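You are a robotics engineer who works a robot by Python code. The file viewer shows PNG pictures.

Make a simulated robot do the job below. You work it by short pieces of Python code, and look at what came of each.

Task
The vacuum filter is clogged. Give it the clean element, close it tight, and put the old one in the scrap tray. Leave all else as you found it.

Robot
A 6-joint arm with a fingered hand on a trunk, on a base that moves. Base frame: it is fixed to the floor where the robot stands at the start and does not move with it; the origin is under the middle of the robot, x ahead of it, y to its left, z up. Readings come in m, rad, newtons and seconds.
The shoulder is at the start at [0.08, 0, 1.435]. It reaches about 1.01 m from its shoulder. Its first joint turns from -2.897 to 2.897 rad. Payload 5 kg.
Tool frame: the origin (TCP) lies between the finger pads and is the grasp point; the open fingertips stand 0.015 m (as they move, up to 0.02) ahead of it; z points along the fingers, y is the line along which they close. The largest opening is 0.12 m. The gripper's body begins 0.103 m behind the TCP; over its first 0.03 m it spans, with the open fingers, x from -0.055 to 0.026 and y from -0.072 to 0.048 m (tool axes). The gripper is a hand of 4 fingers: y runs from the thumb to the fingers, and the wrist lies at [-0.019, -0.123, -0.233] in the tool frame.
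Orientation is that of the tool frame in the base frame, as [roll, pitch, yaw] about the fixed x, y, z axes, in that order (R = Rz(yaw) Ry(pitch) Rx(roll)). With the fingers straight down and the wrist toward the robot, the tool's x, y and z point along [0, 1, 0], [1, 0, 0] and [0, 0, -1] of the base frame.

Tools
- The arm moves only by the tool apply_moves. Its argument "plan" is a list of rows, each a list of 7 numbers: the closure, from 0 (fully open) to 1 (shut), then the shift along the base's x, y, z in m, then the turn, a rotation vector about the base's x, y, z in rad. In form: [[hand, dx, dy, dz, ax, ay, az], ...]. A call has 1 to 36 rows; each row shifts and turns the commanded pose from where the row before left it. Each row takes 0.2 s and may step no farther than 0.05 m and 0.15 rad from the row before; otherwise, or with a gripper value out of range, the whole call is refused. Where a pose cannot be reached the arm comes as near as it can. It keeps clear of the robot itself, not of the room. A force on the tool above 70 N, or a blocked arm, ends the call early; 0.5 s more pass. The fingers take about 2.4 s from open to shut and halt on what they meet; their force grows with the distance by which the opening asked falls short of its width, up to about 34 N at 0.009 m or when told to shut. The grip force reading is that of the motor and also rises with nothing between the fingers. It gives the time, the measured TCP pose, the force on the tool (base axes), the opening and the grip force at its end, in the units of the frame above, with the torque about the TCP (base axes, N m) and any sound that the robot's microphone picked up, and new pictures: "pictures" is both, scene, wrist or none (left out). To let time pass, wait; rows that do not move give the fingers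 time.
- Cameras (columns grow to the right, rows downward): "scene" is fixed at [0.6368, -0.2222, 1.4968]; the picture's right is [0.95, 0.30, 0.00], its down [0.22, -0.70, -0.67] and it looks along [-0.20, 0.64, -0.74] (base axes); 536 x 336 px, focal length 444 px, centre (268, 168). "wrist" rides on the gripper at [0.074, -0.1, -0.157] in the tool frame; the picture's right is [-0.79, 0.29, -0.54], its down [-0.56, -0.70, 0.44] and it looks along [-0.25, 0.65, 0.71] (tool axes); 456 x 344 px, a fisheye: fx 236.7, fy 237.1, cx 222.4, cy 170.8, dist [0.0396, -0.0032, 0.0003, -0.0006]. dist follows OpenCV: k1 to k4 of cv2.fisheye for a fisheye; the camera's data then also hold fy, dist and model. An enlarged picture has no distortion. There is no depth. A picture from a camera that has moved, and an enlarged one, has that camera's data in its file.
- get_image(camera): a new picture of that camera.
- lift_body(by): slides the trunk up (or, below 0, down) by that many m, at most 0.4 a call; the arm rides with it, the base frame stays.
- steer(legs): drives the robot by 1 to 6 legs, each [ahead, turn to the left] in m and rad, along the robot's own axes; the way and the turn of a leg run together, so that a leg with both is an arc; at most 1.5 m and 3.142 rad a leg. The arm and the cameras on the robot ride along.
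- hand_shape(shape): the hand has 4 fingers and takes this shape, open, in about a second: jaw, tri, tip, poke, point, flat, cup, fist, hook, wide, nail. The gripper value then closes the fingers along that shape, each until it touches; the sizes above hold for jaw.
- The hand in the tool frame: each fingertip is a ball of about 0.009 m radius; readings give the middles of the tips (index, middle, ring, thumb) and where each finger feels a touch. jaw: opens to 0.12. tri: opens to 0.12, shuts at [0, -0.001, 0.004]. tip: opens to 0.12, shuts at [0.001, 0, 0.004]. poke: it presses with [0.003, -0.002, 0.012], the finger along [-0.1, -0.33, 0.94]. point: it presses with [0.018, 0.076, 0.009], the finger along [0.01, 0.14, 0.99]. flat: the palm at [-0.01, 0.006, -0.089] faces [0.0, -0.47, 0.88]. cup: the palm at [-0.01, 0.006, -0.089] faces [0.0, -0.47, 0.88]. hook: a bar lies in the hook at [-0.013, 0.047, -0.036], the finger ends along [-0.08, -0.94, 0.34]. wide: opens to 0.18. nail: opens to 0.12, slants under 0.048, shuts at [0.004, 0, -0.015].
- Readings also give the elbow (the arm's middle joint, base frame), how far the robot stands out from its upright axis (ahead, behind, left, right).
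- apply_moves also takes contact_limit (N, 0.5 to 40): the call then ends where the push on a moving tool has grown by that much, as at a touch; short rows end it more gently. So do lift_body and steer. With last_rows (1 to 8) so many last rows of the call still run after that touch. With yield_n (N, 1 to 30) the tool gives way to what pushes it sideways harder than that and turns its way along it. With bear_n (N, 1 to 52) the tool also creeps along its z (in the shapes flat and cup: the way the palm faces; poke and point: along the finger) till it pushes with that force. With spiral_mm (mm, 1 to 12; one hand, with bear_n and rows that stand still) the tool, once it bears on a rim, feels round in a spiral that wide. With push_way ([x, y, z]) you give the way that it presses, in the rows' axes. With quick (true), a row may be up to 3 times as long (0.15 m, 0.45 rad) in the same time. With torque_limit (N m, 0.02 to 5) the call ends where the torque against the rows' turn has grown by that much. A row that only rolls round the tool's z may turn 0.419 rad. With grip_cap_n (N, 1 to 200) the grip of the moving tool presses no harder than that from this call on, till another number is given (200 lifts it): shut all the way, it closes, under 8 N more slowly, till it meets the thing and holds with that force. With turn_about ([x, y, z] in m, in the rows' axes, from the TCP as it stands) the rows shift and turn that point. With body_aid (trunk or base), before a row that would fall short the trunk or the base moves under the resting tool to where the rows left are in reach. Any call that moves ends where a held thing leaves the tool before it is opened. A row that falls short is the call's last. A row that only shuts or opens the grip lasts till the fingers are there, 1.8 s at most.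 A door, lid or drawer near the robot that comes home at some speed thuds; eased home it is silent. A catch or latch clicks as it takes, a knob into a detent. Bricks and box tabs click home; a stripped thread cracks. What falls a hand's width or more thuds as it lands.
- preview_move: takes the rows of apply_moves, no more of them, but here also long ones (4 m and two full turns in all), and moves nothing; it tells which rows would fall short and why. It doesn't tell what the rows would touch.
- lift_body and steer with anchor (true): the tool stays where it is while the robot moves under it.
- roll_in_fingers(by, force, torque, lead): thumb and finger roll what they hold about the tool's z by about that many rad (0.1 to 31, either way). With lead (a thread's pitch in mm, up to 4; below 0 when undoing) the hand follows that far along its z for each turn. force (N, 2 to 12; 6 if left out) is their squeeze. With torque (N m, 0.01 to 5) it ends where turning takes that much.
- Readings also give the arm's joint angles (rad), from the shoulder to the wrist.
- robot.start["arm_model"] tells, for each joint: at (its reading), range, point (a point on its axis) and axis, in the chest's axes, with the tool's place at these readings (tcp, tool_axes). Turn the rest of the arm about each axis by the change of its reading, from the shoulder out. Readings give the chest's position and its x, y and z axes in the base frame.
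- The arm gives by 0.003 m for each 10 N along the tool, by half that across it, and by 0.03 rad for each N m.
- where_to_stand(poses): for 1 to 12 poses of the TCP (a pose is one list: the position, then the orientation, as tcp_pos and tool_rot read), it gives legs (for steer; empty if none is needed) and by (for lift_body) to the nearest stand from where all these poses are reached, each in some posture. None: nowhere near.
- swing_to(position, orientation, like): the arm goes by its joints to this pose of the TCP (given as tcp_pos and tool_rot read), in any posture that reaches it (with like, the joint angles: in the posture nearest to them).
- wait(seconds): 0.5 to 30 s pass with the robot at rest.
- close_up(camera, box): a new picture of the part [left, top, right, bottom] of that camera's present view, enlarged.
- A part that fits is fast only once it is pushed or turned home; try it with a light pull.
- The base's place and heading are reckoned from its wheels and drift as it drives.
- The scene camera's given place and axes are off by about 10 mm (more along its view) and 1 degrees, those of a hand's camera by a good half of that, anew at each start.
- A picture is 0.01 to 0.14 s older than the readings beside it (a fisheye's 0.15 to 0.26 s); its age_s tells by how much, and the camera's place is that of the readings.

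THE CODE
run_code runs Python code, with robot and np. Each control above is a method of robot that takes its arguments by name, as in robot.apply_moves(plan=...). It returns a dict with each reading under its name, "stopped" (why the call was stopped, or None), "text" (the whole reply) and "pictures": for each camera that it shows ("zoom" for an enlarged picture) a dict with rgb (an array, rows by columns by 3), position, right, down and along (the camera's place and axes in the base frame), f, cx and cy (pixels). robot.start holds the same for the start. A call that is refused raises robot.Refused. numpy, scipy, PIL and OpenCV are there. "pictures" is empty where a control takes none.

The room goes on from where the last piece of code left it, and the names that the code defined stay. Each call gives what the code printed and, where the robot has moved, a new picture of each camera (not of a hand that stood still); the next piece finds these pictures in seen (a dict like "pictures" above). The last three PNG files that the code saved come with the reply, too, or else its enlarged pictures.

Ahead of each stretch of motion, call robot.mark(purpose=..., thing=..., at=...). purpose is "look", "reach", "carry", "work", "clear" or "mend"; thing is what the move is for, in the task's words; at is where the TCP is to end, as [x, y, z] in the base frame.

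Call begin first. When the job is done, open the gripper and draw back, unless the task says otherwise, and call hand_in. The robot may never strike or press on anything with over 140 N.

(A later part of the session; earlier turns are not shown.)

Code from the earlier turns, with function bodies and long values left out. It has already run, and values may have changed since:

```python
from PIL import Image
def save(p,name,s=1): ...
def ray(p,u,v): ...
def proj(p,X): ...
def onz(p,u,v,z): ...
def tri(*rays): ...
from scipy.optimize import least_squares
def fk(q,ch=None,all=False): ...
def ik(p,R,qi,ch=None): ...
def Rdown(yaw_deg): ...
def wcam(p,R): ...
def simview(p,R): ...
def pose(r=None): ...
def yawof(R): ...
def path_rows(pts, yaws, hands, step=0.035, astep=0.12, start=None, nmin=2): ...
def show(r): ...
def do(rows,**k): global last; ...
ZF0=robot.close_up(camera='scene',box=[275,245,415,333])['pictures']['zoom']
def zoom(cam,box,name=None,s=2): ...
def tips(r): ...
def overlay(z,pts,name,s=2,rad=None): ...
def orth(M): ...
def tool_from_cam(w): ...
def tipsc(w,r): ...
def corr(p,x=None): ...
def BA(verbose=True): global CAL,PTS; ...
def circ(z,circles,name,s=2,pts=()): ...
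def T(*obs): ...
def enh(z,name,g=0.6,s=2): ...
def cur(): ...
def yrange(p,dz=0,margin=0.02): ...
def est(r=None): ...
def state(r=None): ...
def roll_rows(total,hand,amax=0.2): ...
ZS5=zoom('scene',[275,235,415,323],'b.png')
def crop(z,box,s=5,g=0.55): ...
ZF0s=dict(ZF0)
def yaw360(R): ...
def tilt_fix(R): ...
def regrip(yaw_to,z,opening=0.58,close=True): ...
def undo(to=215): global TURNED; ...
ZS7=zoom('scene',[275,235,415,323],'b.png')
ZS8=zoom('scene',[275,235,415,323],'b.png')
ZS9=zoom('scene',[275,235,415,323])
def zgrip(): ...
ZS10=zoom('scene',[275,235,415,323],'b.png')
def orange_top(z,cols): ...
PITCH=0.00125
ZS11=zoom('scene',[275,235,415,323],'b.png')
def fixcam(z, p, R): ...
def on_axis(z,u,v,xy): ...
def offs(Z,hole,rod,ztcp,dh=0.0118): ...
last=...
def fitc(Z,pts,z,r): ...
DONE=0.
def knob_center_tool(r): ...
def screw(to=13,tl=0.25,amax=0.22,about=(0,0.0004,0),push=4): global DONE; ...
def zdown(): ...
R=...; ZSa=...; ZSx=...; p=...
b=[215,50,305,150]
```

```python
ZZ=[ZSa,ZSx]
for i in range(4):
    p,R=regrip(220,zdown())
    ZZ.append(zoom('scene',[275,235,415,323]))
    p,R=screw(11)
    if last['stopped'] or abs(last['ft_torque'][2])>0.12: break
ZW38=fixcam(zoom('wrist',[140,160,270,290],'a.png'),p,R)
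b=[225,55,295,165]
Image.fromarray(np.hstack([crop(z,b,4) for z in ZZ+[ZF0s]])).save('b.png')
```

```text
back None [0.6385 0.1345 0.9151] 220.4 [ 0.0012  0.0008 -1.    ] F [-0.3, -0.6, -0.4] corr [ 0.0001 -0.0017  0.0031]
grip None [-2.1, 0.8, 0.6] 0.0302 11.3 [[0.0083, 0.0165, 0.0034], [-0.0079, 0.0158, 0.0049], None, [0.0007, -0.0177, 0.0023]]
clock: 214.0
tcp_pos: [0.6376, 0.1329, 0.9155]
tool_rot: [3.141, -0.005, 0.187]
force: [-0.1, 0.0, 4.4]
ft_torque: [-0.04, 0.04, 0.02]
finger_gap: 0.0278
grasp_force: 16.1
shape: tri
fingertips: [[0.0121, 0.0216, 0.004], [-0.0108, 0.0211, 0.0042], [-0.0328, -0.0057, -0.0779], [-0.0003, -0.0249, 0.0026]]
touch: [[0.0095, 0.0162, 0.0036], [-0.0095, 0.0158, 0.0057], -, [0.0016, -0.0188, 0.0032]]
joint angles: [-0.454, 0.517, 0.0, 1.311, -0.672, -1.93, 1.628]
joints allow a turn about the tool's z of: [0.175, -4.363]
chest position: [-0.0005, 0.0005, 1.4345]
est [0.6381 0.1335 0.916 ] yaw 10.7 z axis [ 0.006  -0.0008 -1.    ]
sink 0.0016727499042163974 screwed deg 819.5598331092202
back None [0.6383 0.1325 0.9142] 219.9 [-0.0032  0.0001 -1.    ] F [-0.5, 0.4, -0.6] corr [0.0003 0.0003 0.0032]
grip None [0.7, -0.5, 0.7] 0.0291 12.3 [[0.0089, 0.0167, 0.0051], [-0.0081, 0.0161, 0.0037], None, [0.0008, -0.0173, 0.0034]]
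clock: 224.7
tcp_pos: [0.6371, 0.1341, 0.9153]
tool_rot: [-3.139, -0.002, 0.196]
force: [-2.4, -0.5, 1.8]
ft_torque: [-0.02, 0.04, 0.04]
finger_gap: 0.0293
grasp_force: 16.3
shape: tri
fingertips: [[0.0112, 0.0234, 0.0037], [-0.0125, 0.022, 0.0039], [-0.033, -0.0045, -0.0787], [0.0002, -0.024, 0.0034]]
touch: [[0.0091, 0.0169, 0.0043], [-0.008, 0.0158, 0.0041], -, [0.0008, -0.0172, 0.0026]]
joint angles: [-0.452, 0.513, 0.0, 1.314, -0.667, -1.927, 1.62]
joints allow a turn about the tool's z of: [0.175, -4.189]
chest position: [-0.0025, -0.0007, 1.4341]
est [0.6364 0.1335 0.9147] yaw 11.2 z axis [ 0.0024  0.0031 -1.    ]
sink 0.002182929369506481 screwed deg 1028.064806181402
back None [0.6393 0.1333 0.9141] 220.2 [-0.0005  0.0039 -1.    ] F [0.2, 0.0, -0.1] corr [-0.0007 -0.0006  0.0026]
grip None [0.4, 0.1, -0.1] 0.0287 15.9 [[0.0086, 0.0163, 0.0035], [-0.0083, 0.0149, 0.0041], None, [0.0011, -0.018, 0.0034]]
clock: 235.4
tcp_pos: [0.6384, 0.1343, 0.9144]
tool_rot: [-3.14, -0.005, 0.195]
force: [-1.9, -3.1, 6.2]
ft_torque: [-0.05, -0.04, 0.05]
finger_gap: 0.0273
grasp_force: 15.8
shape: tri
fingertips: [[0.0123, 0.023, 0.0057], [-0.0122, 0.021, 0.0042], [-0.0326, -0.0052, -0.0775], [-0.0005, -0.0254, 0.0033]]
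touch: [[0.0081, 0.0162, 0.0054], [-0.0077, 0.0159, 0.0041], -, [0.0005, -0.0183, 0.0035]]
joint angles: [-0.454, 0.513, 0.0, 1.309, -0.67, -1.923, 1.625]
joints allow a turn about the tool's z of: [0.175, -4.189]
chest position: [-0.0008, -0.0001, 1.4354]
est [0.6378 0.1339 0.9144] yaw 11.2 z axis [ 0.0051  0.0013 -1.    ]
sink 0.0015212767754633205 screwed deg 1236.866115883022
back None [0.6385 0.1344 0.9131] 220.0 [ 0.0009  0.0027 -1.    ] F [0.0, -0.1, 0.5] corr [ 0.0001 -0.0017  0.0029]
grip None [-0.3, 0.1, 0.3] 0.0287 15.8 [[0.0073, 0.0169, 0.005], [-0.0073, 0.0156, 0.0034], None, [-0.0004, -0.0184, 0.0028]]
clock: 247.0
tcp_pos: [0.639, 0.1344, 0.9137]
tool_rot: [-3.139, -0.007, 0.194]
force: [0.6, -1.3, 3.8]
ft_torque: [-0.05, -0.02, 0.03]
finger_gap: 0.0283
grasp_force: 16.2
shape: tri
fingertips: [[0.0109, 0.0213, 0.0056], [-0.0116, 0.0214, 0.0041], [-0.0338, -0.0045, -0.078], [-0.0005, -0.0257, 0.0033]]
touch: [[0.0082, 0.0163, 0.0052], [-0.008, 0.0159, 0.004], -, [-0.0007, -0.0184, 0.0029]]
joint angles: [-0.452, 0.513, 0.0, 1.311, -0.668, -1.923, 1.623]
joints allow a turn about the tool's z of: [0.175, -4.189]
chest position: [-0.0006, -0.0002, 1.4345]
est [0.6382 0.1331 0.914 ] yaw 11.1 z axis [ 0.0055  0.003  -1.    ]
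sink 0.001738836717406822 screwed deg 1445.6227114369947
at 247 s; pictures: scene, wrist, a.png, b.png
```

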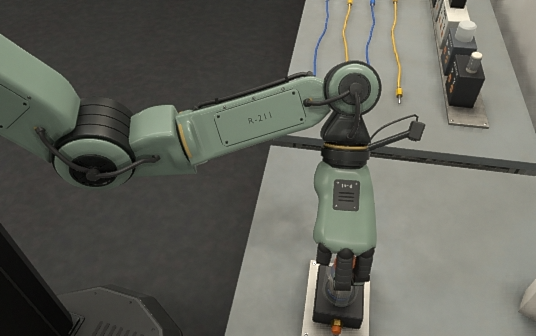

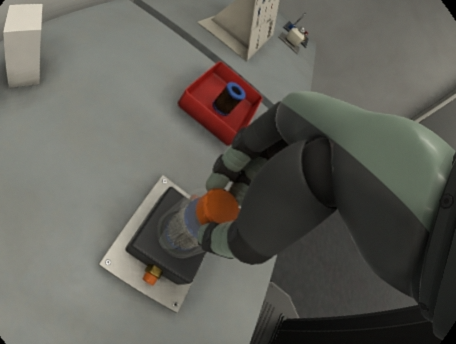

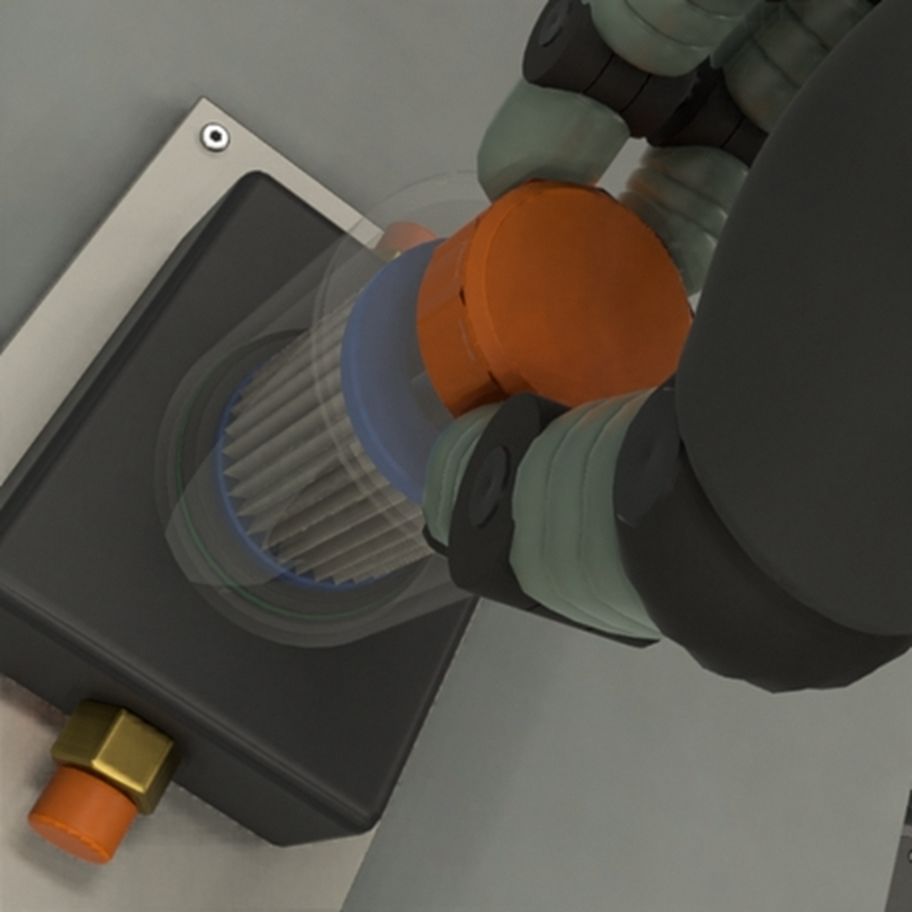

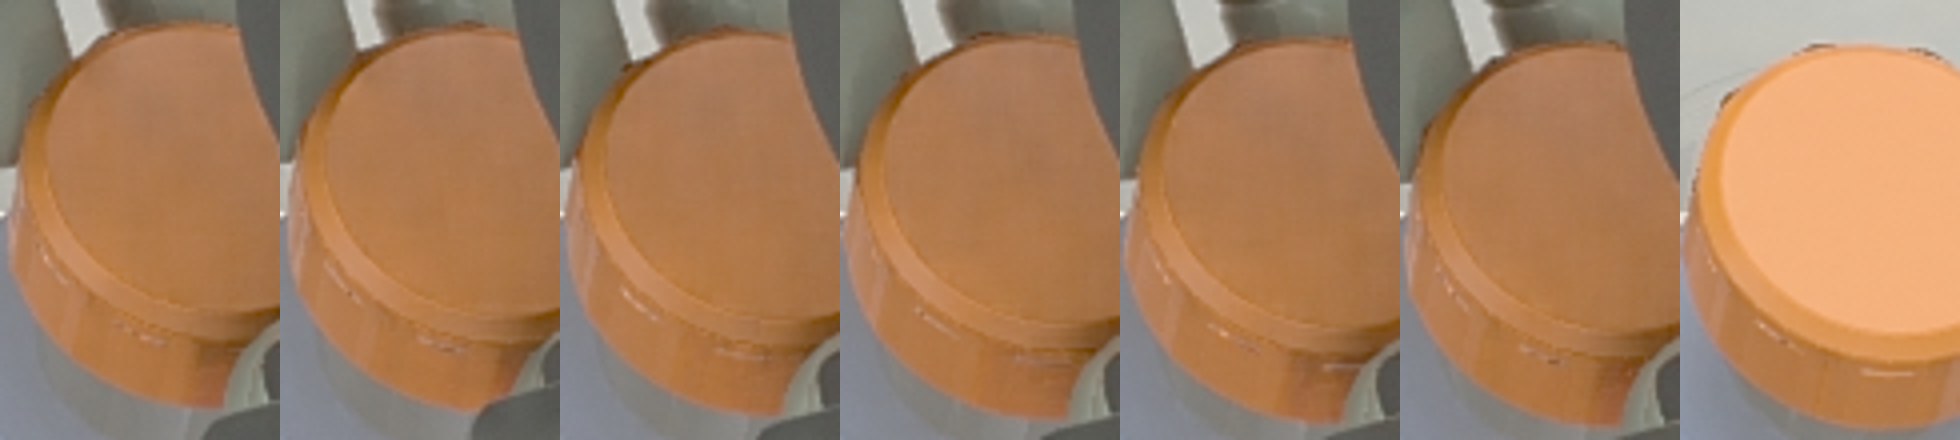

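```python
p,R=regrip(220,0.9150)
ZZ.append(zoom('scene',[275,235,415,323]))
p,R=screw(11,tl=0.15,amax=0.1,push=3)
ZW39=fixcam(zoom('wrist',[140,160,270,290],'a.png'),p,R); ZS39=zoom('scene',[275,235,415,323],'b.png')
```

```text
back None [0.6384 0.1334 0.9125] 220.0 [ 0.0017  0.     -1.    ] F [-1.2, -0.1, 0.6] corr [ 0.0002 -0.0007  0.0025]
grip None [-1.1, 1.0, 0.3] 0.028 12.9 [[0.008, 0.0156, 0.0051], [-0.0091, 0.0169, 0.0045], None, [0.0001, -0.0179, 0.003]]
Traceback (most recent call last):
  File "code61", line 4, in <module>
    p,R=screw(11,tl=0.15,amax=0.1,push=3)
        ~~~~~^^^^^^^^^^^^^^^^^^^^^^^^^^^^
  File "code58", line 10, in screw
    r=do(roll_rows(a,1,amax),turn_about=list(R@np.array(about)),bear_n=push,torque_limit=tl)
  File "code7", line 33, in do
    last=robot.apply_moves(plan=rows,**k); show(last); return last
Refused: the rows must be a list of 1 to 36 entries
at 254 s; pictures: scene, wrist, 338_zoom.png
```

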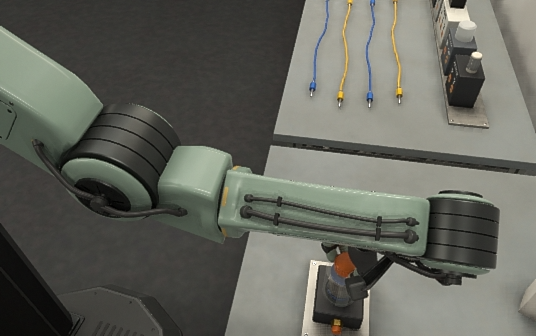

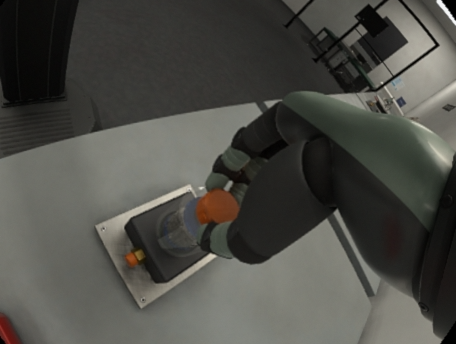

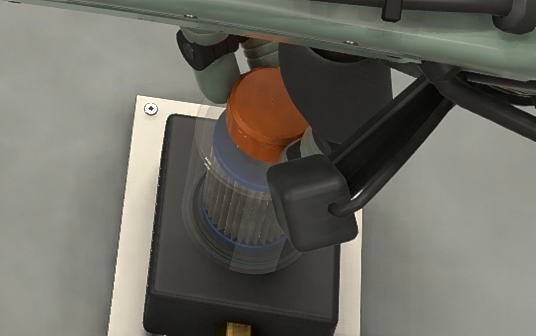

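```python
p,R=screw(40,tl=0.15,amax=0.1,push=3)
ZW39=fixcam(zoom('wrist',[140,160,270,290],'a.png'),p,R); ZS39=zoom('scene',[275,235,415,323],'b.png')
```

```text
clock: 256.6
tcp_pos: [0.6379, 0.1342, 0.9134]
tool_rot: [3.141, -0.003, 3.078]
force: [1.1, 0.5, 1.7]
ft_torque: [0.0, -0.01, 0.19]
finger_gap: 0.028
grasp_force: 16.0
shape: tri
fingertips: [[0.0117, 0.021, 0.005], [-0.0113, 0.0218, 0.0042], [-0.0331, -0.0057, -0.0784], [-0.0002, -0.0247, 0.0026]]
touch: [[0.0087, 0.0139, 0.006], [-0.0081, 0.0165, 0.0037], -, [-0.0004, -0.0185, 0.0033]]
joint angles: [-0.016, 0.508, 0.0, 1.318, 0.656, -1.73, -1.351]
joints allow a turn about the tool's z of: [2.967, -1.396]
chest position: [0.0001, -0.0003, 1.4345]
stopped in row 10: the torque grew by the amount asked; the commanded pose is now the measured one
est [0.6381 0.1336 0.9138] yaw 176.4 z axis [-0.004   0.0024 -1.    ]
sink 0.00082238265648793 screwed deg 1489.2018469860038
at 257 s; pictures: scene, wrist, a.png, b.png
```

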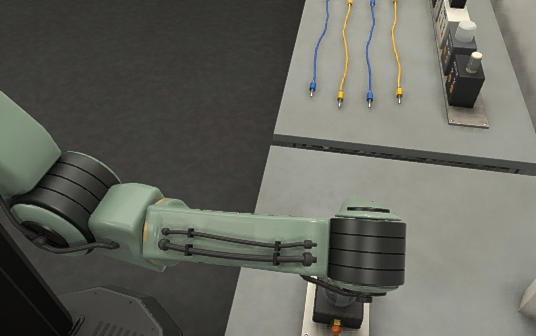

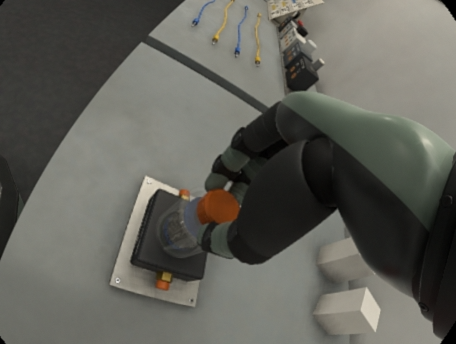

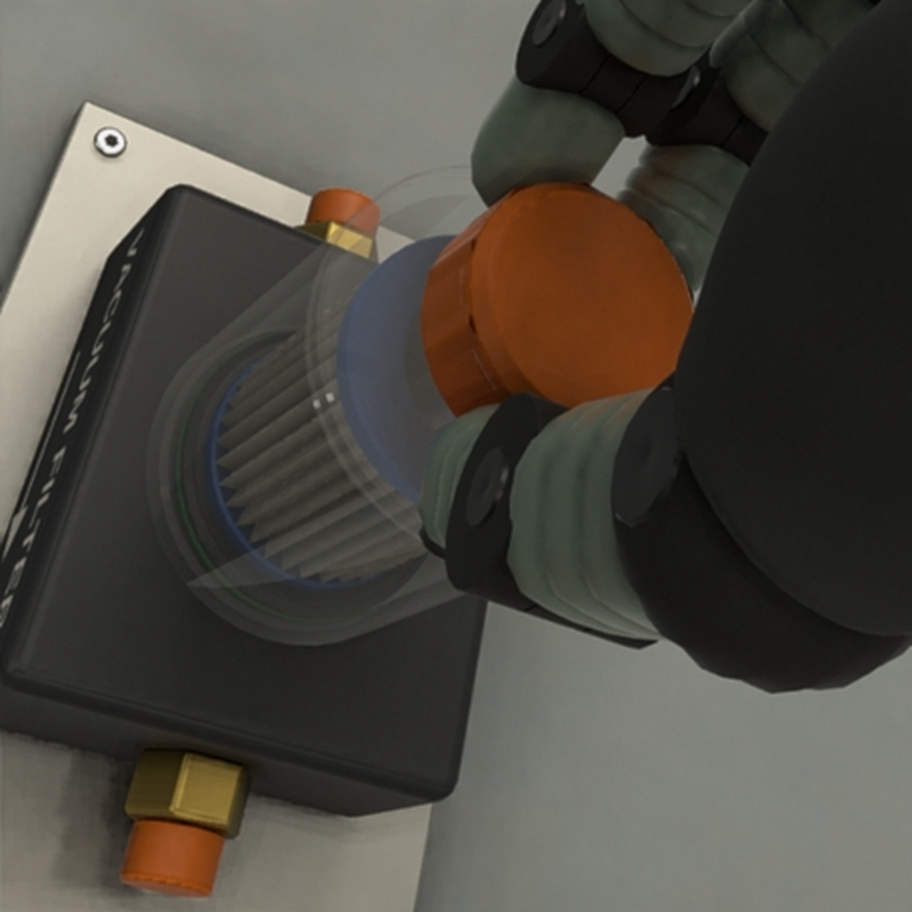

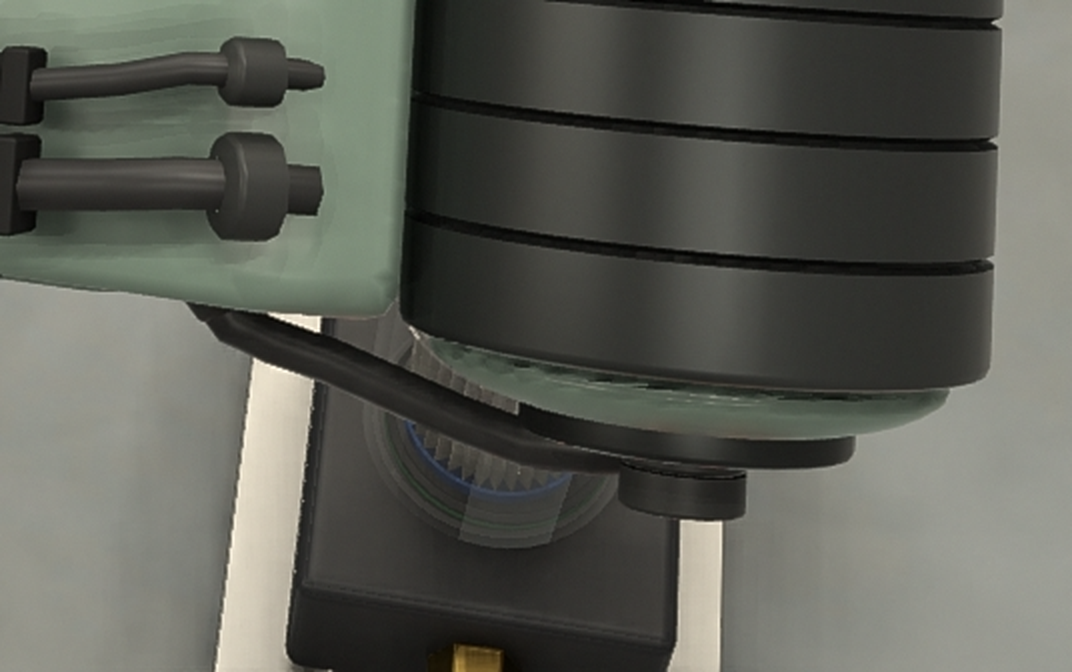

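```python
def nip(a,n,tl,**k):
    global last
    last=robot.apply_moves(plan=[[1,0,0,0,0,0,-a]]*n,torque_limit=tl,**k)
    print(last['stopped'],'yaw',np.degrees(last['tool_rot'][2]).round(1),'T',last['ft_torque'],'F',last['force'],'grip',last['grasp_force'],[l for l in last['text'].split('\n') if 'sound' in l or 'heard' in l])
last=robot.apply_moves(plan=[[1,0,0,0,0,0,0]]*4,grip_cap_n=200); print(last['ft_torque'],last['grasp_force'])
ims=[zoom('wrist',[185,180,250,245])]
nip(0.025,4,0.3); ims.append(zoom('wrist',[185,180,250,245]))
Image.fromarray(np.hstack([z['rgb'] for z in ims])).save('a.png'); print(last['text'])
```

```text
[0.0, -0.01, 0.15] 33.8
None yaw 170.9 T [-0.05, -0.04, 0.23] F [1.3, -1.7, 0.4] grip 33.5 []
clock: 258.5
tcp_pos: [0.6382, 0.134, 0.9134]
tool_rot: [3.138, -0.002, 2.983]
force: [1.3, -1.7, 0.4]
ft_torque: [-0.05, -0.04, 0.23]
finger_gap: 0.0243
grasp_force: 33.5
shape: tri
fingertips: [[0.0133, 0.0196, 0.0045], [-0.0104, 0.0206, 0.0041], [-0.0331, -0.0057, -0.0784], [0.0001, -0.0239, 0.0032]]
touch: [[0.0084, 0.0145, 0.005], [-0.0088, 0.0165, 0.0039], -, [0.0011, -0.0173, 0.0033]]
joint angles: [-0.016, 0.476, 0.0, 1.37, 0.642, -1.689, -1.265]
elbow: [0.3011, 0.0012, 1.0889]
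joints allow a turn about the tool's z of: [2.967, -1.396]
trunk travel left (down, up): [-0.714, 0.126]
robot x, y, heading: [0.0009, 0.0023, -0.001]
stands out: [0.7, 0.296, 0.338, 0.338]
chest position: [-0.0, -0.0007, 1.4345]
chest axes: [[1.0, -0.0001, -0.0001], [0.0001, 1.0, 0.0004], [0.0001, -0.0004, 1.0]]
at 258 s; pictures: scene, wrist, a.png
```

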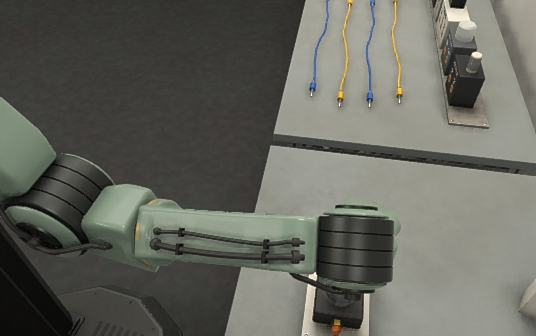

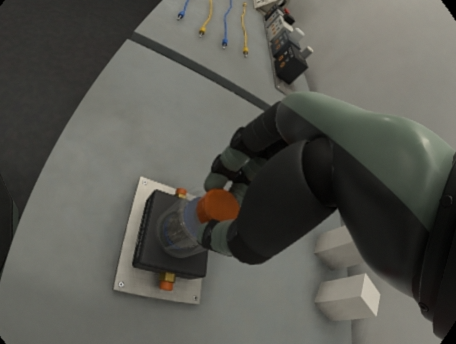

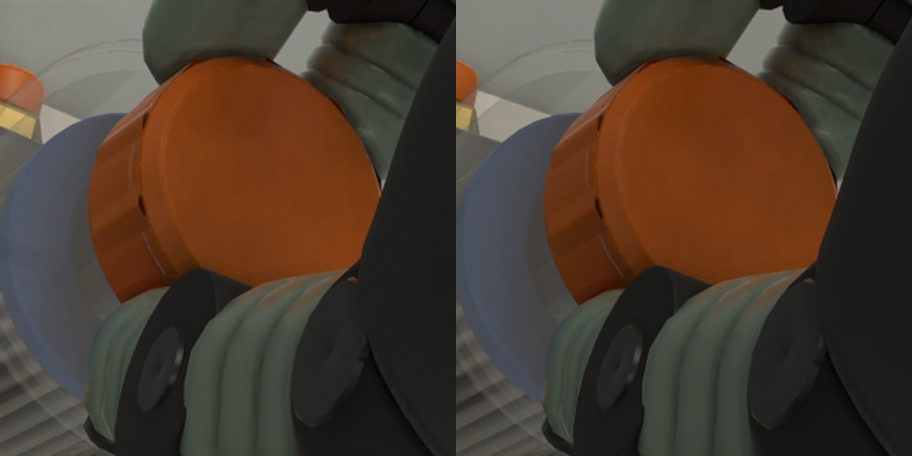

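```python
nip(0.05,14,0.25); ims.append(zoom('wrist',[185,180,250,245]))
Image.fromarray(np.hstack([z['rgb'] for z in ims])).save('a.png'); show(last)
```

```text
None yaw 131.2 T [0.05, 0.02, 0.41] F [-3.6, 3.0, 1.0] grip 34.1 []
clock: 262.4
tcp_pos: [0.6377, 0.1349, 0.9145]
tool_rot: [3.135, -0.002, 2.29]
force: [-3.6, 3.0, 1.0]
ft_torque: [0.05, 0.02, 0.41]
finger_gap: 0.0233
grasp_force: 34.1
shape: tri
fingertips: [[0.0108, 0.0194, 0.0056], [-0.0104, 0.022, 0.0049], [-0.0331, -0.0057, -0.0784], [0.0012, -0.0239, 0.0021]]
touch: [[0.0083, 0.0158, 0.0054], [-0.0091, 0.0156, 0.0056], -, [0.0001, -0.0187, 0.0031]]
joint angles: [-0.079, 0.279, 0.0, 1.676, 0.379, -1.421, -0.593]
joints allow a turn about the tool's z of: [2.269, -2.094]
chest position: [-0.0006, 0.001, 1.4357]
at 262 s; pictures: scene, wrist, a.png
```

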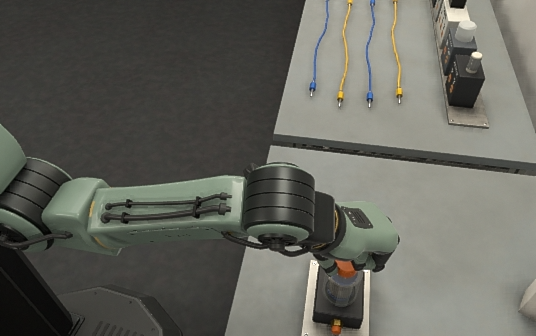

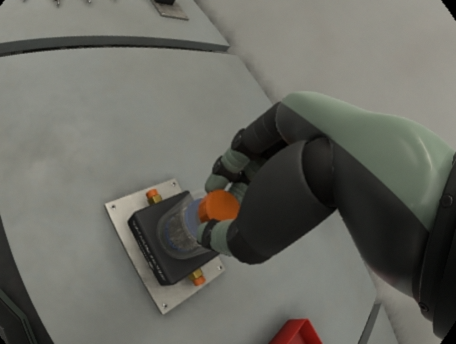

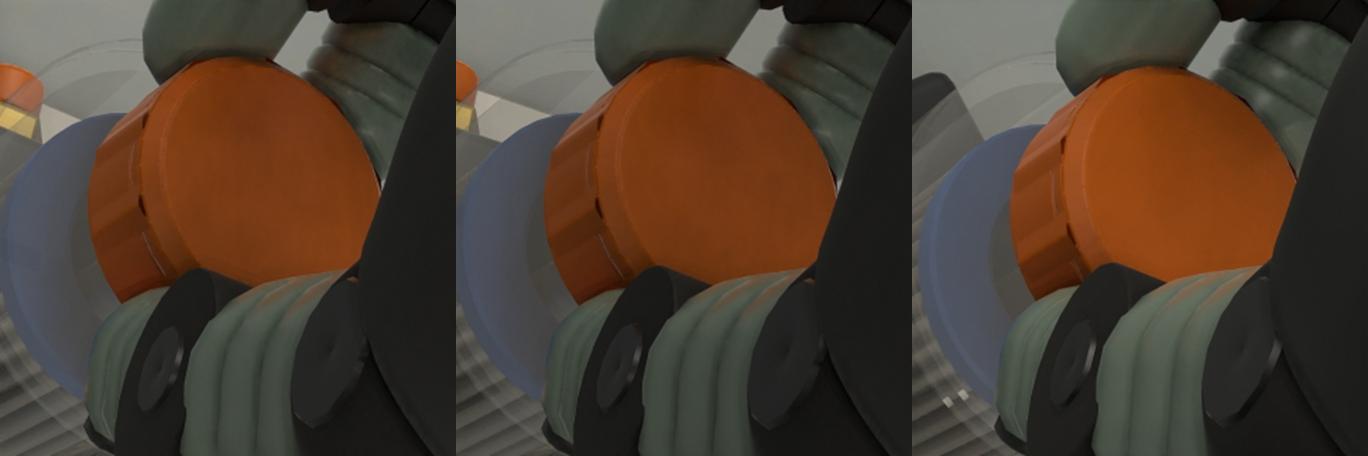

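```python
nip(0.04,5,0.25); ims.append(zoom('wrist',[185,180,250,245]))
Image.fromarray(np.hstack([crop(z,[60,30,400,330],2,0.7) for z in ims[-2:]])).save('a.png'); show(last)
```

```text
None yaw 120.0 T [0.04, -0.06, 0.46] F [-0.9, 5.0, -1.1] grip 33.9 []
clock: 263.7
tcp_pos: [0.6377, 0.1354, 0.9146]
tool_rot: [3.136, -0.008, 2.094]
force: [-0.9, 5.0, -1.1]
ft_torque: [0.04, -0.06, 0.46]
finger_gap: 0.0228
grasp_force: 33.9
shape: tri
fingertips: [[0.0108, 0.0194, 0.0056], [-0.0104, 0.022, 0.0049], [-0.0331, -0.0057, -0.0784], [0.0, -0.0235, 0.0025]]
touch: [[0.0078, 0.0153, 0.0054], [-0.01, 0.0169, 0.005], -, [-0.0009, -0.018, 0.0031]]
joint angles: [-0.117, 0.246, 0.0, 1.726, 0.255, -1.372, -0.377]
joints allow a turn about the tool's z of: [2.094, -2.443]
chest position: [-0.0005, 0.0012, 1.4357]
at 264 s; pictures: scene, wrist, a.png
```

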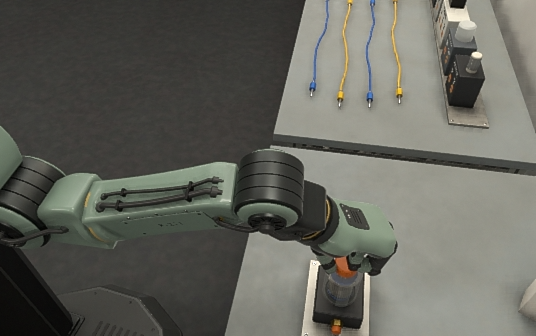

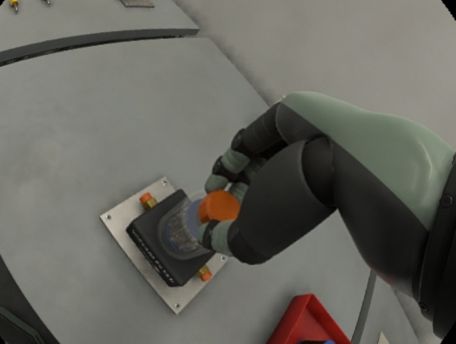

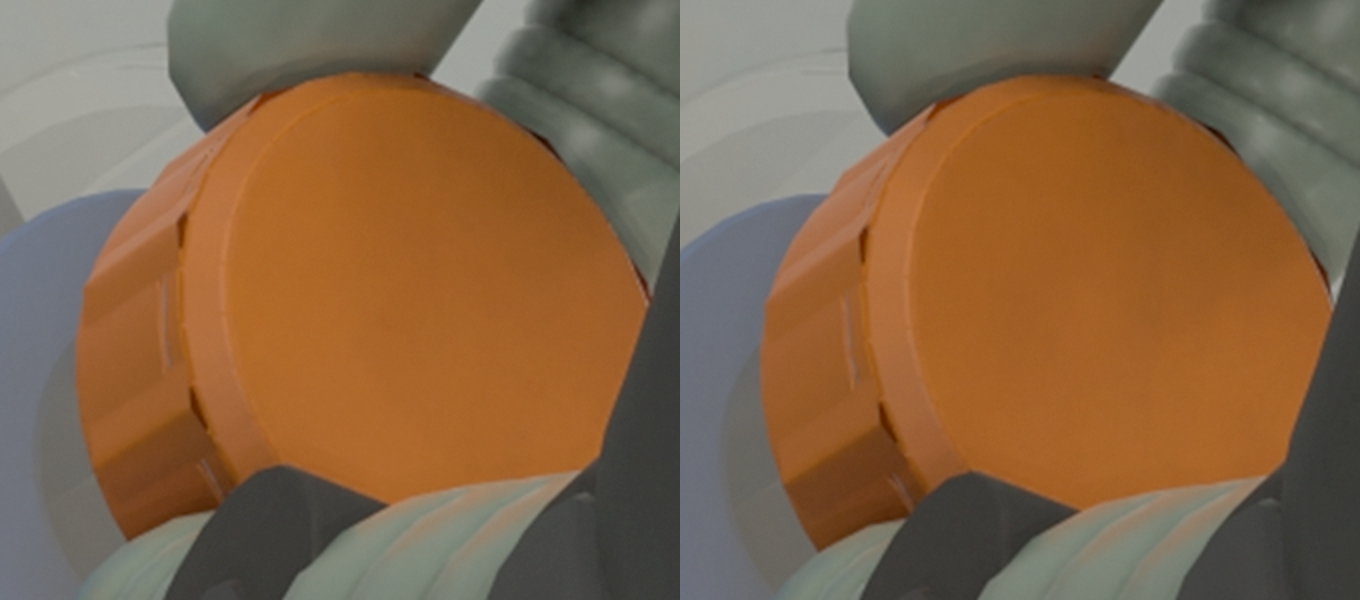

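```python
from scipy.ndimage import map_coordinates, gaussian_filter
def radial_profile(Z,z,angs,rs,chan):
    c=corr(Z); a=Z['rgb'].astype(float); img=chan(a)
    out=np.zeros((len(angs),len(rs)))
    for i,t in enumerate(angs):
        U=np.array([proj(c,[0.637+r*np.cos(t),0.1328+r*np.sin(t),z]) for r in rs])
        out[i]=map_coordinates(img,[U[:,1]-0.5,U[:,0]-0.5],order=1)
    return out
rs=np.arange(0.008,0.026,0.0001)
import matplotlib
matplotlib.use('Agg')
import matplotlib.pyplot as plt
fig,ax=plt.subplots(2,1,figsize=(12,10))
dn=[192,401,610,820,1028,1237,1446,None]
for Z,d in zip(ZZ+[ZF0],dn):
    for k,(angs,ch) in enumerate([(np.radians(np.arange(92,125,2)),lambda a:(a[...,0]-a[...,2])/(a.sum(2)+1)),(np.radians(np.arange(245,280,2)),lambda a:a[...,0])]):
        pr=radial_profile(Z,0.918,angs,rs,ch).mean(0)
        ax[k].plot(rs*1000,pr/pr[20],label=str(d))
ax[0].legend();ax[0].grid();ax[1].grid(); fig.savefig('a.png')
print(len(ZZ))
```

```text
Traceback (most recent call last):
  File "code66", line 11, in <module>
    import matplotlib
ModuleNotFoundError: No module named 'matplotlib'
at 264 s; pictures: none, as the robot has not moved
```

```python
dn=[192,401,610,820,1028,1237,1446,'found']
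rows_im=[]
for Z,d in zip(ZZ+[ZF0],dn):
    pr=radial_profile(Z,0.918,np.radians(np.arange(95,125,1.5)),rs,lambda a:a[...,0]-a[...,2]).mean(0)
    g=-np.gradient(gaussian_filter(pr,3)); i=np.argmax(g*(rs>0.015)); w=g[i-6:i+7]; e1=(rs[i-6:i+7]*w).sum()/w.sum()
    pr2=radial_profile(Z,0.918,np.radians(np.arange(245,285,1.5)),rs,lambda a:a[...,0]+a[...,1]).mean(0)
    g=-np.gradient(gaussian_filter(pr2,3)); m=(rs>0.012)&(rs<0.0205); 
    from scipy.signal import find_peaks
    pk=find_peaks(g*m,height=0.15*(g*m).max())[0]
    pr3=radial_profile(Z,0.903,np.radians(np.arange(232,268,1.5)),rs,lambda a:a[...,0]-a[...,2]).mean(0)
    g=-np.gradient(gaussian_filter(pr3,3)); i=np.argmax(g); w=g[i-6:i+7]; e3=(rs[i-6:i+7]*w).sum()/w.sum()
    print(d,round(e1*1000,2),(rs[pk]*1000).round(2),round(e3*1000,2))
```

```text
192 19.71 [13.4 15.5] 15.0
401 19.31 [13.8 16. ] 15.39
610 18.8 [14.3 16.4 18.4] 15.79
820 18.4 [14.7 16.9 18.8] 16.19
1028 17.91 [15.2 17.3 19.2] 16.59
1237 17.41 [15.6 17.7] 16.99
1446 16.9 [15.9 18.  19.9] 17.31
found 17.11 [15.3 18.3 20.1] 17.32
at 264 s; pictures: none, as the robot has not moved
```

```python
last=robot.apply_moves(plan=[[1,0,0.0001,0,0,0,-0.045]]*4+[[1,0,0,0,0,0,-0.045]]*8,torque_limit=0.14); show(last)
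ims.append(zoom('wrist',[185,180,250,245]))
Image.fromarray(np.hstack([crop(z,[60,30,400,330],2,0.7) for z in ims[-2:]])).save('a.png')
```

```text
clock: 266.5
tcp_pos: [0.6466, 0.1381, 0.9164]
tool_rot: [3.125, -0.01, 1.541]
force: [19.2, 11.1, 0.7]
ft_torque: [0.03, -0.06, 0.05]
finger_gap: 0.0075
grasp_force: 33.8
shape: tri
fingertips: [[0.01, 0.0117, 0.0055], [-0.0061, 0.0164, 0.006], [-0.0331, -0.0057, -0.0784], [0.0184, 0.0056, -0.0045]]
touch: [-, [-0.006, 0.0101, 0.006], -, -]
joint angles: [-0.267, 0.218, 0.0, 1.77, -0.178, -1.346, 0.284]
joints allow a turn about the tool's z of: [1.571, -2.967]
chest position: [0.0033, 0.0027, 1.4353]
at 266 s; pictures: scene, wrist, a.png
```

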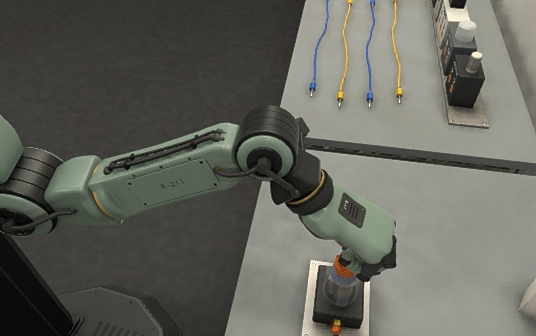

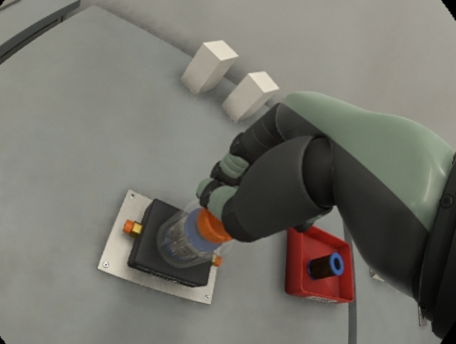

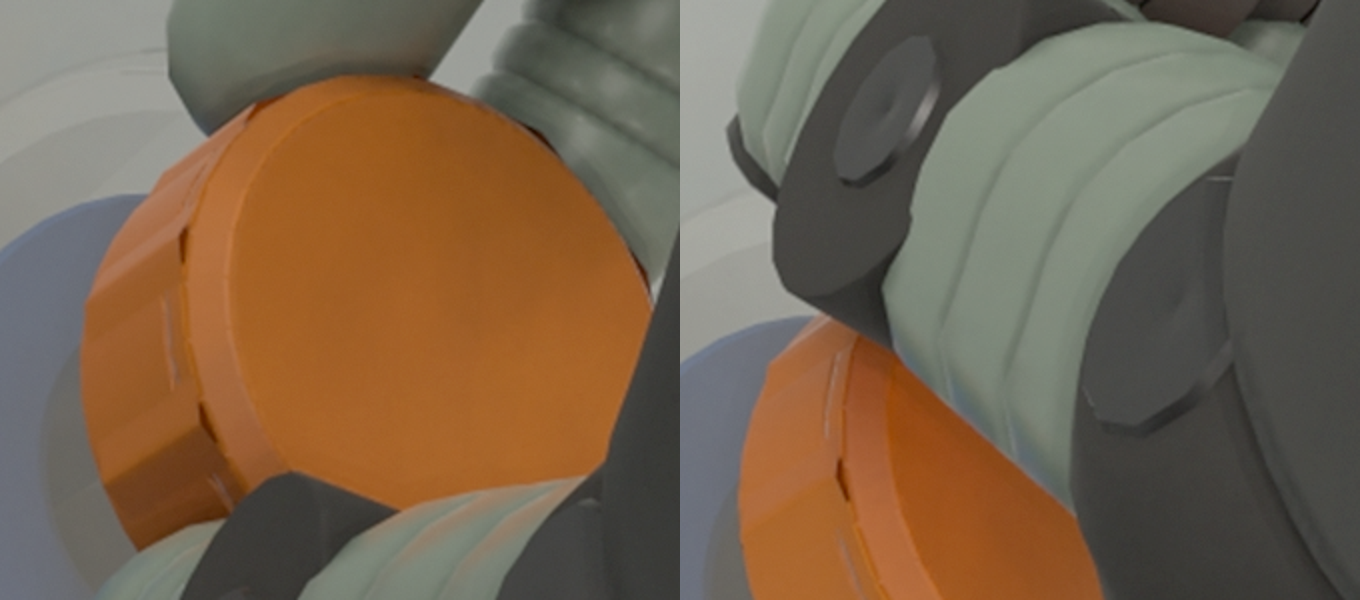

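```python
robot.mark(purpose='clear',thing='filter knob nut',at=[0.645,0.138,0.96])
r=do([[0.9,0.008,0.0045,0.002,0,0,0],[0.86,0.002,0.001,0.008,0,0,0],[0.8,0,0,0.014,0,0,0],[0.65,0,0,0.014,0,0,0],[0.5,0,0,0.008,0,0,0]]); p,R=state()
ZW40=fixcam(zoom('wrist',[140,160,270,290],'a.png'),p,R); ZS40=zoom('scene',[275,235,415,323],'b.png')
```

```text
clock: 268.1
tcp_pos: [0.6484, 0.1397, 0.9596]
tool_rot: [3.139, -0.003, 1.54]
force: [-0.1, 0.0, -1.1]
ft_torque: [0.0, 0.02, -0.01]
finger_gap: 0.0473
grasp_force: 0.0
shape: tri
fingertips: [[0.0112, 0.0349, 0.0049], [-0.0131, 0.0344, 0.005], [-0.0322, -0.0078, -0.0662], [0.0001, -0.0344, 0.0031]]
joint angles: [-0.271, 0.276, 0.0, 1.824, -0.178, -1.475, 0.264]
joints allow a turn about the tool's z of: [1.222, -2.094]
chest position: [0.0003, 0.001, 1.4348]
est [0.6484 0.1398 0.9594] yaw 88.2 z axis [ 0.0025  0.0037 -1.    ]
at 268 s; pictures: scene, wrist, a.png, b.png
```

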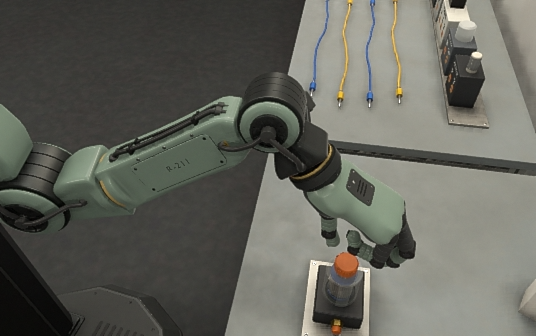

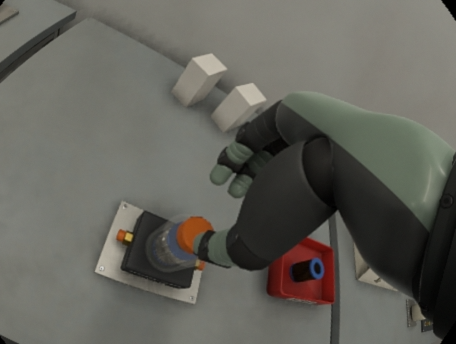

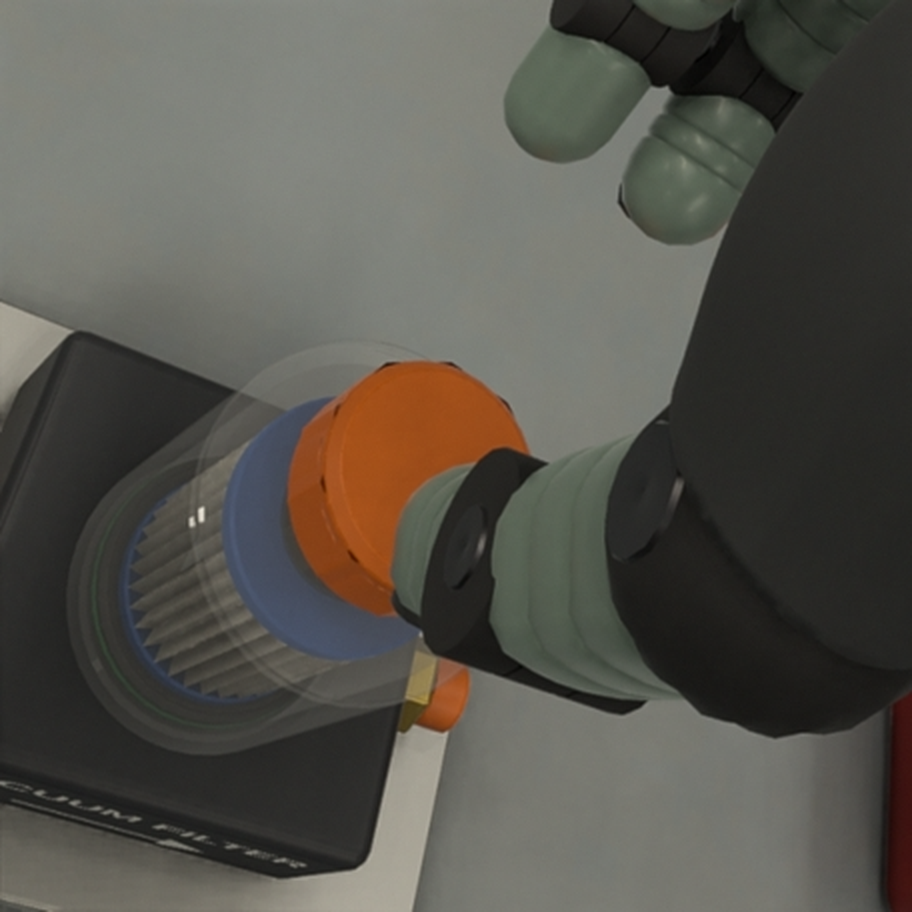

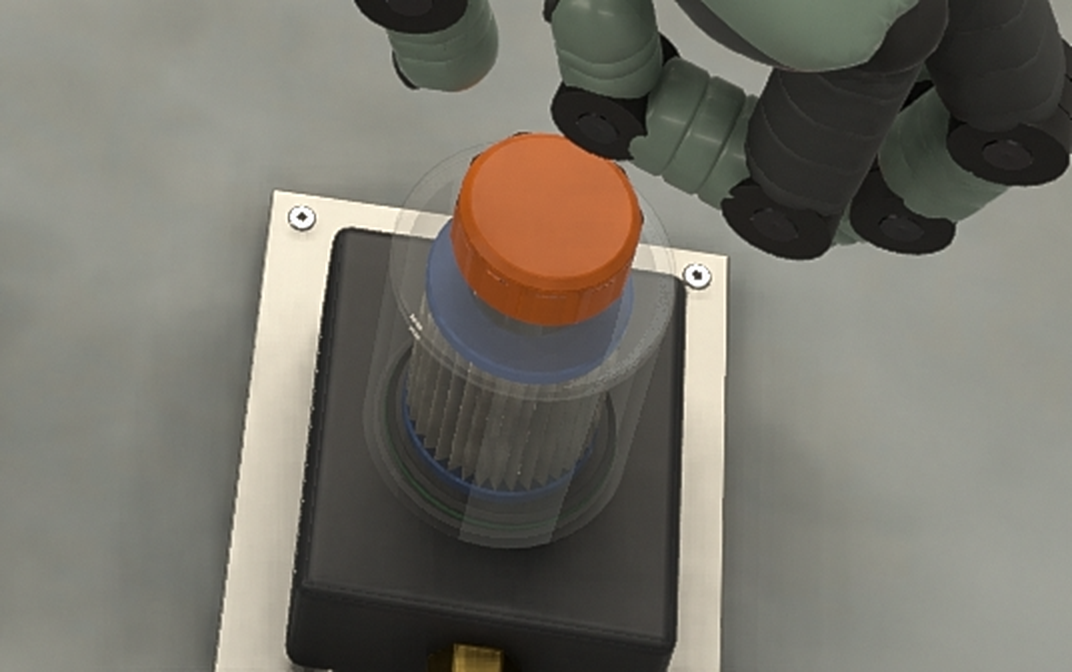

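```python
def angs(Z,pts,z=0.9158):
    P=np.array([onz(corr(Z),u,v,z)[:2] for u,v in pts])
    s=least_squares(lambda c:np.linalg.norm(P-c,axis=1)-0.0183,[0.638,0.133]).x
    a=np.degrees(np.arctan2(*(P-s).T[::-1])); return a.round(1),(a%36).round(1)
print('before last nip',angs(ims[-2],[(60+182/2,30+245/2),(60+205/2,30+420/2),(60+(940-680)/2,30+103/2),(60+(1220-680)/2,30+135/2)]))
print('now',angs(ZW40,[(336/2,408/2),(324/2,479/2),(353/2,557/2),(391/2,365/2),(450/2,365/2),(507/2,404/2)]))
for Z,d in [(ZF0,'found'),(ZS40,'now')]:
    pr2=radial_profile(Z,0.918,np.radians(np.arange(245,285,1.5)),rs,lambda a:a[...,0]+a[...,1]).mean(0)
    g=-np.gradient(gaussian_filter(pr2,3)); m=(rs>0.012)&(rs<0.0205); pk=find_peaks(g*m,height=0.15*(g*m).max())[0]
    pr3=radial_profile(Z,0.903,np.radians(np.arange(232,268,1.5)),rs,lambda a:a[...,0]-a[...,2]).mean(0)
    g=-np.gradient(gaussian_filter(pr3,3)); i=np.argmax(g); w=g[i-6:i+7]; e3=(rs[i-6:i+7]*w).sum()/w.sum()
    print(d,(rs[pk]*1000).round(2),round(e3*1000,2))
print(last['text'])
```

```text
before last nip (array([132.8, 167. ,  95.3,  23.9]), array([24.8, 23. , 23.3, 23.9]))
now (array([ 83.8, 117.5, 155.1,  46.6,  13.5, -23.1]), array([11.8,  9.5, 11.1, 10.6, 13.5, 12.9]))
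found [15.3 18.3 20.1] 17.32
now [15.3 18.2 20.1] 17.41
clock: 268.1
tcp_pos: [0.6484, 0.1397, 0.9596]
tool_rot: [3.139, -0.003, 1.54]
force: [-0.1, 0.0, -1.1]
ft_torque: [0.0, 0.02, -0.01]
finger_gap: 0.0473
grasp_force: 0.0
shape: tri
fingertips: [[0.0112, 0.0349, 0.0049], [-0.0131, 0.0344, 0.005], [-0.0322, -0.0078, -0.0662], [0.0001, -0.0344, 0.0031]]
joint angles: [-0.271, 0.276, 0.0, 1.824, -0.178, -1.475, 0.264]
elbow: [0.2217, 0.0372, 1.0536]
joints allow a turn about the tool's z of: [1.222, -2.094]
trunk travel left (down, up): [-0.714, 0.126]
robot x, y, heading: [0.0009, 0.0023, -0.001]
stands out: [0.725, 0.296, 0.338, 0.338]
chest position: [0.0003, 0.001, 1.4348]
chest axes: [[1.0, -0.0001, 0.0], [0.0001, 1.0, 0.0003], [0.0, -0.0003, 1.0]]
at 268 s; pictures: none, as the robot has not moved
```

```python
def meas(Z):
    out=[]
    for a0,a1,z,ch in [(195,232,0.918,0),(232,250,0.918,0)]:
        pr2=radial_profile(Z,z,np.radians(np.arange(a0,a1,1.0)),rs,lambda a:a[...,0]+a[...,1]).mean(0)
        g=-np.gradient(gaussian_filter(pr2,2.5)); m=(rs>0.012)&(rs<0.0205); pk=find_peaks(g*m,height=0.2*(g*m).max())[0]
        out.append([round(float((rs[i-3:i+4]*g[i-3:i+4]).sum()/g[i-3:i+4].sum()*1000),2) for i in pk])
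    pr3=radial_profile(Z,0.903,np.radians(np.arange(205,232,1.0)),rs,lambda a:a[...,0]-a[...,2]).mean(0)
    g=-np.gradient(gaussian_filter(pr3,3)); i=np.argmax(g); w=g[i-6:i+7]; out.append(round(float((rs[i-6:i+7]*w).sum()/w.sum()*1000),2))
    return out
for Z,d in zip(ZZ,dn): print('on',d,meas(Z))
for Z,d in zip((ZS5,ZS7,ZS8,ZS9,ZS10),(199,401,603,805,1208)): print('off',d,meas(Z))
print('found',meas(ZF0),'now',meas(ZS40))
```

```text
on 192 [[16.1, 17.53], [15.69], 15.71]
on 401 [[16.49, 17.9], [16.09], 16.09]
on 610 [[16.7], [16.5, 18.3], 16.39]
on 820 [[16.91], [16.9, 18.71], 16.61]
on 1028 [[17.19], [17.29], 16.9]
on 1237 [[17.4], [17.6], 17.2]
on 1446 [[16.23, 17.6], [17.9, 19.74], 17.41]
off 199 [[17.38], [17.52], 17.19]
off 401 [[17.2], [17.2], 16.9]
off 603 [[16.91], [16.89, 18.62], 16.69]
off 805 [[16.69], [16.49], 16.39]
off 1208 [[16.2], [15.7, 17.6], 15.81]
found [[15.3, 17.8], [15.11, 18.1], 17.4] now [[15.21, 17.69], [15.11, 18.0, 19.94], 17.41]
at 268 s; pictures: none, as the robot has not moved
```

```python
robot.mark(purpose='clear',thing='vacuum filter',at=[0.52,0.08,1.04])
rows=path_rows([(0.62,0.125,1.0),(0.52,0.08,1.04)],[86,80],[0.5,0.25,0.0],start=(p,R),step=0.022)
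print(robot.preview_move(plan=rows)['text'])
r=do(rows,pictures='both')
ZFIN=zoom('scene',[297,245,397,320]); enh(ZFIN,'a.png',0.7)
save(robot.get_image(camera='wrist')['pictures']['wrist'],'b.png',3)
```

```text
every row is in reach
fingertips at the last pose, as now bent (base frame): [[0.559, 0.084, 1.035], [0.555, 0.061, 1.035], [0.506, 0.049, 1.106], [0.481, 0.087, 1.037]]
clock: 270.5
tcp_pos: [0.5187, 0.0796, 1.0401]
tool_rot: [3.14, -0.004, 1.392]
force: [0.3, -0.1, -0.3]
ft_torque: [0.0, -0.01, 0.0]
finger_gap: 0.1107
grasp_force: 0.1
shape: tri
fingertips: [[0.0113, 0.064, 0.0052], [-0.0107, 0.0636, 0.0051], [-0.0322, -0.0078, -0.0662], [-0.0001, -0.0665, 0.0036]]
joint angles: [-0.253, 0.101, 0.0, 2.354, -0.262, -1.843, 0.281]
joints allow a turn about the tool's z of: [0.524, -1.222]
chest position: [0.0001, 0.0012, 1.4348]
at 271 s; pictures: scene, wrist, a.png, b.png
```

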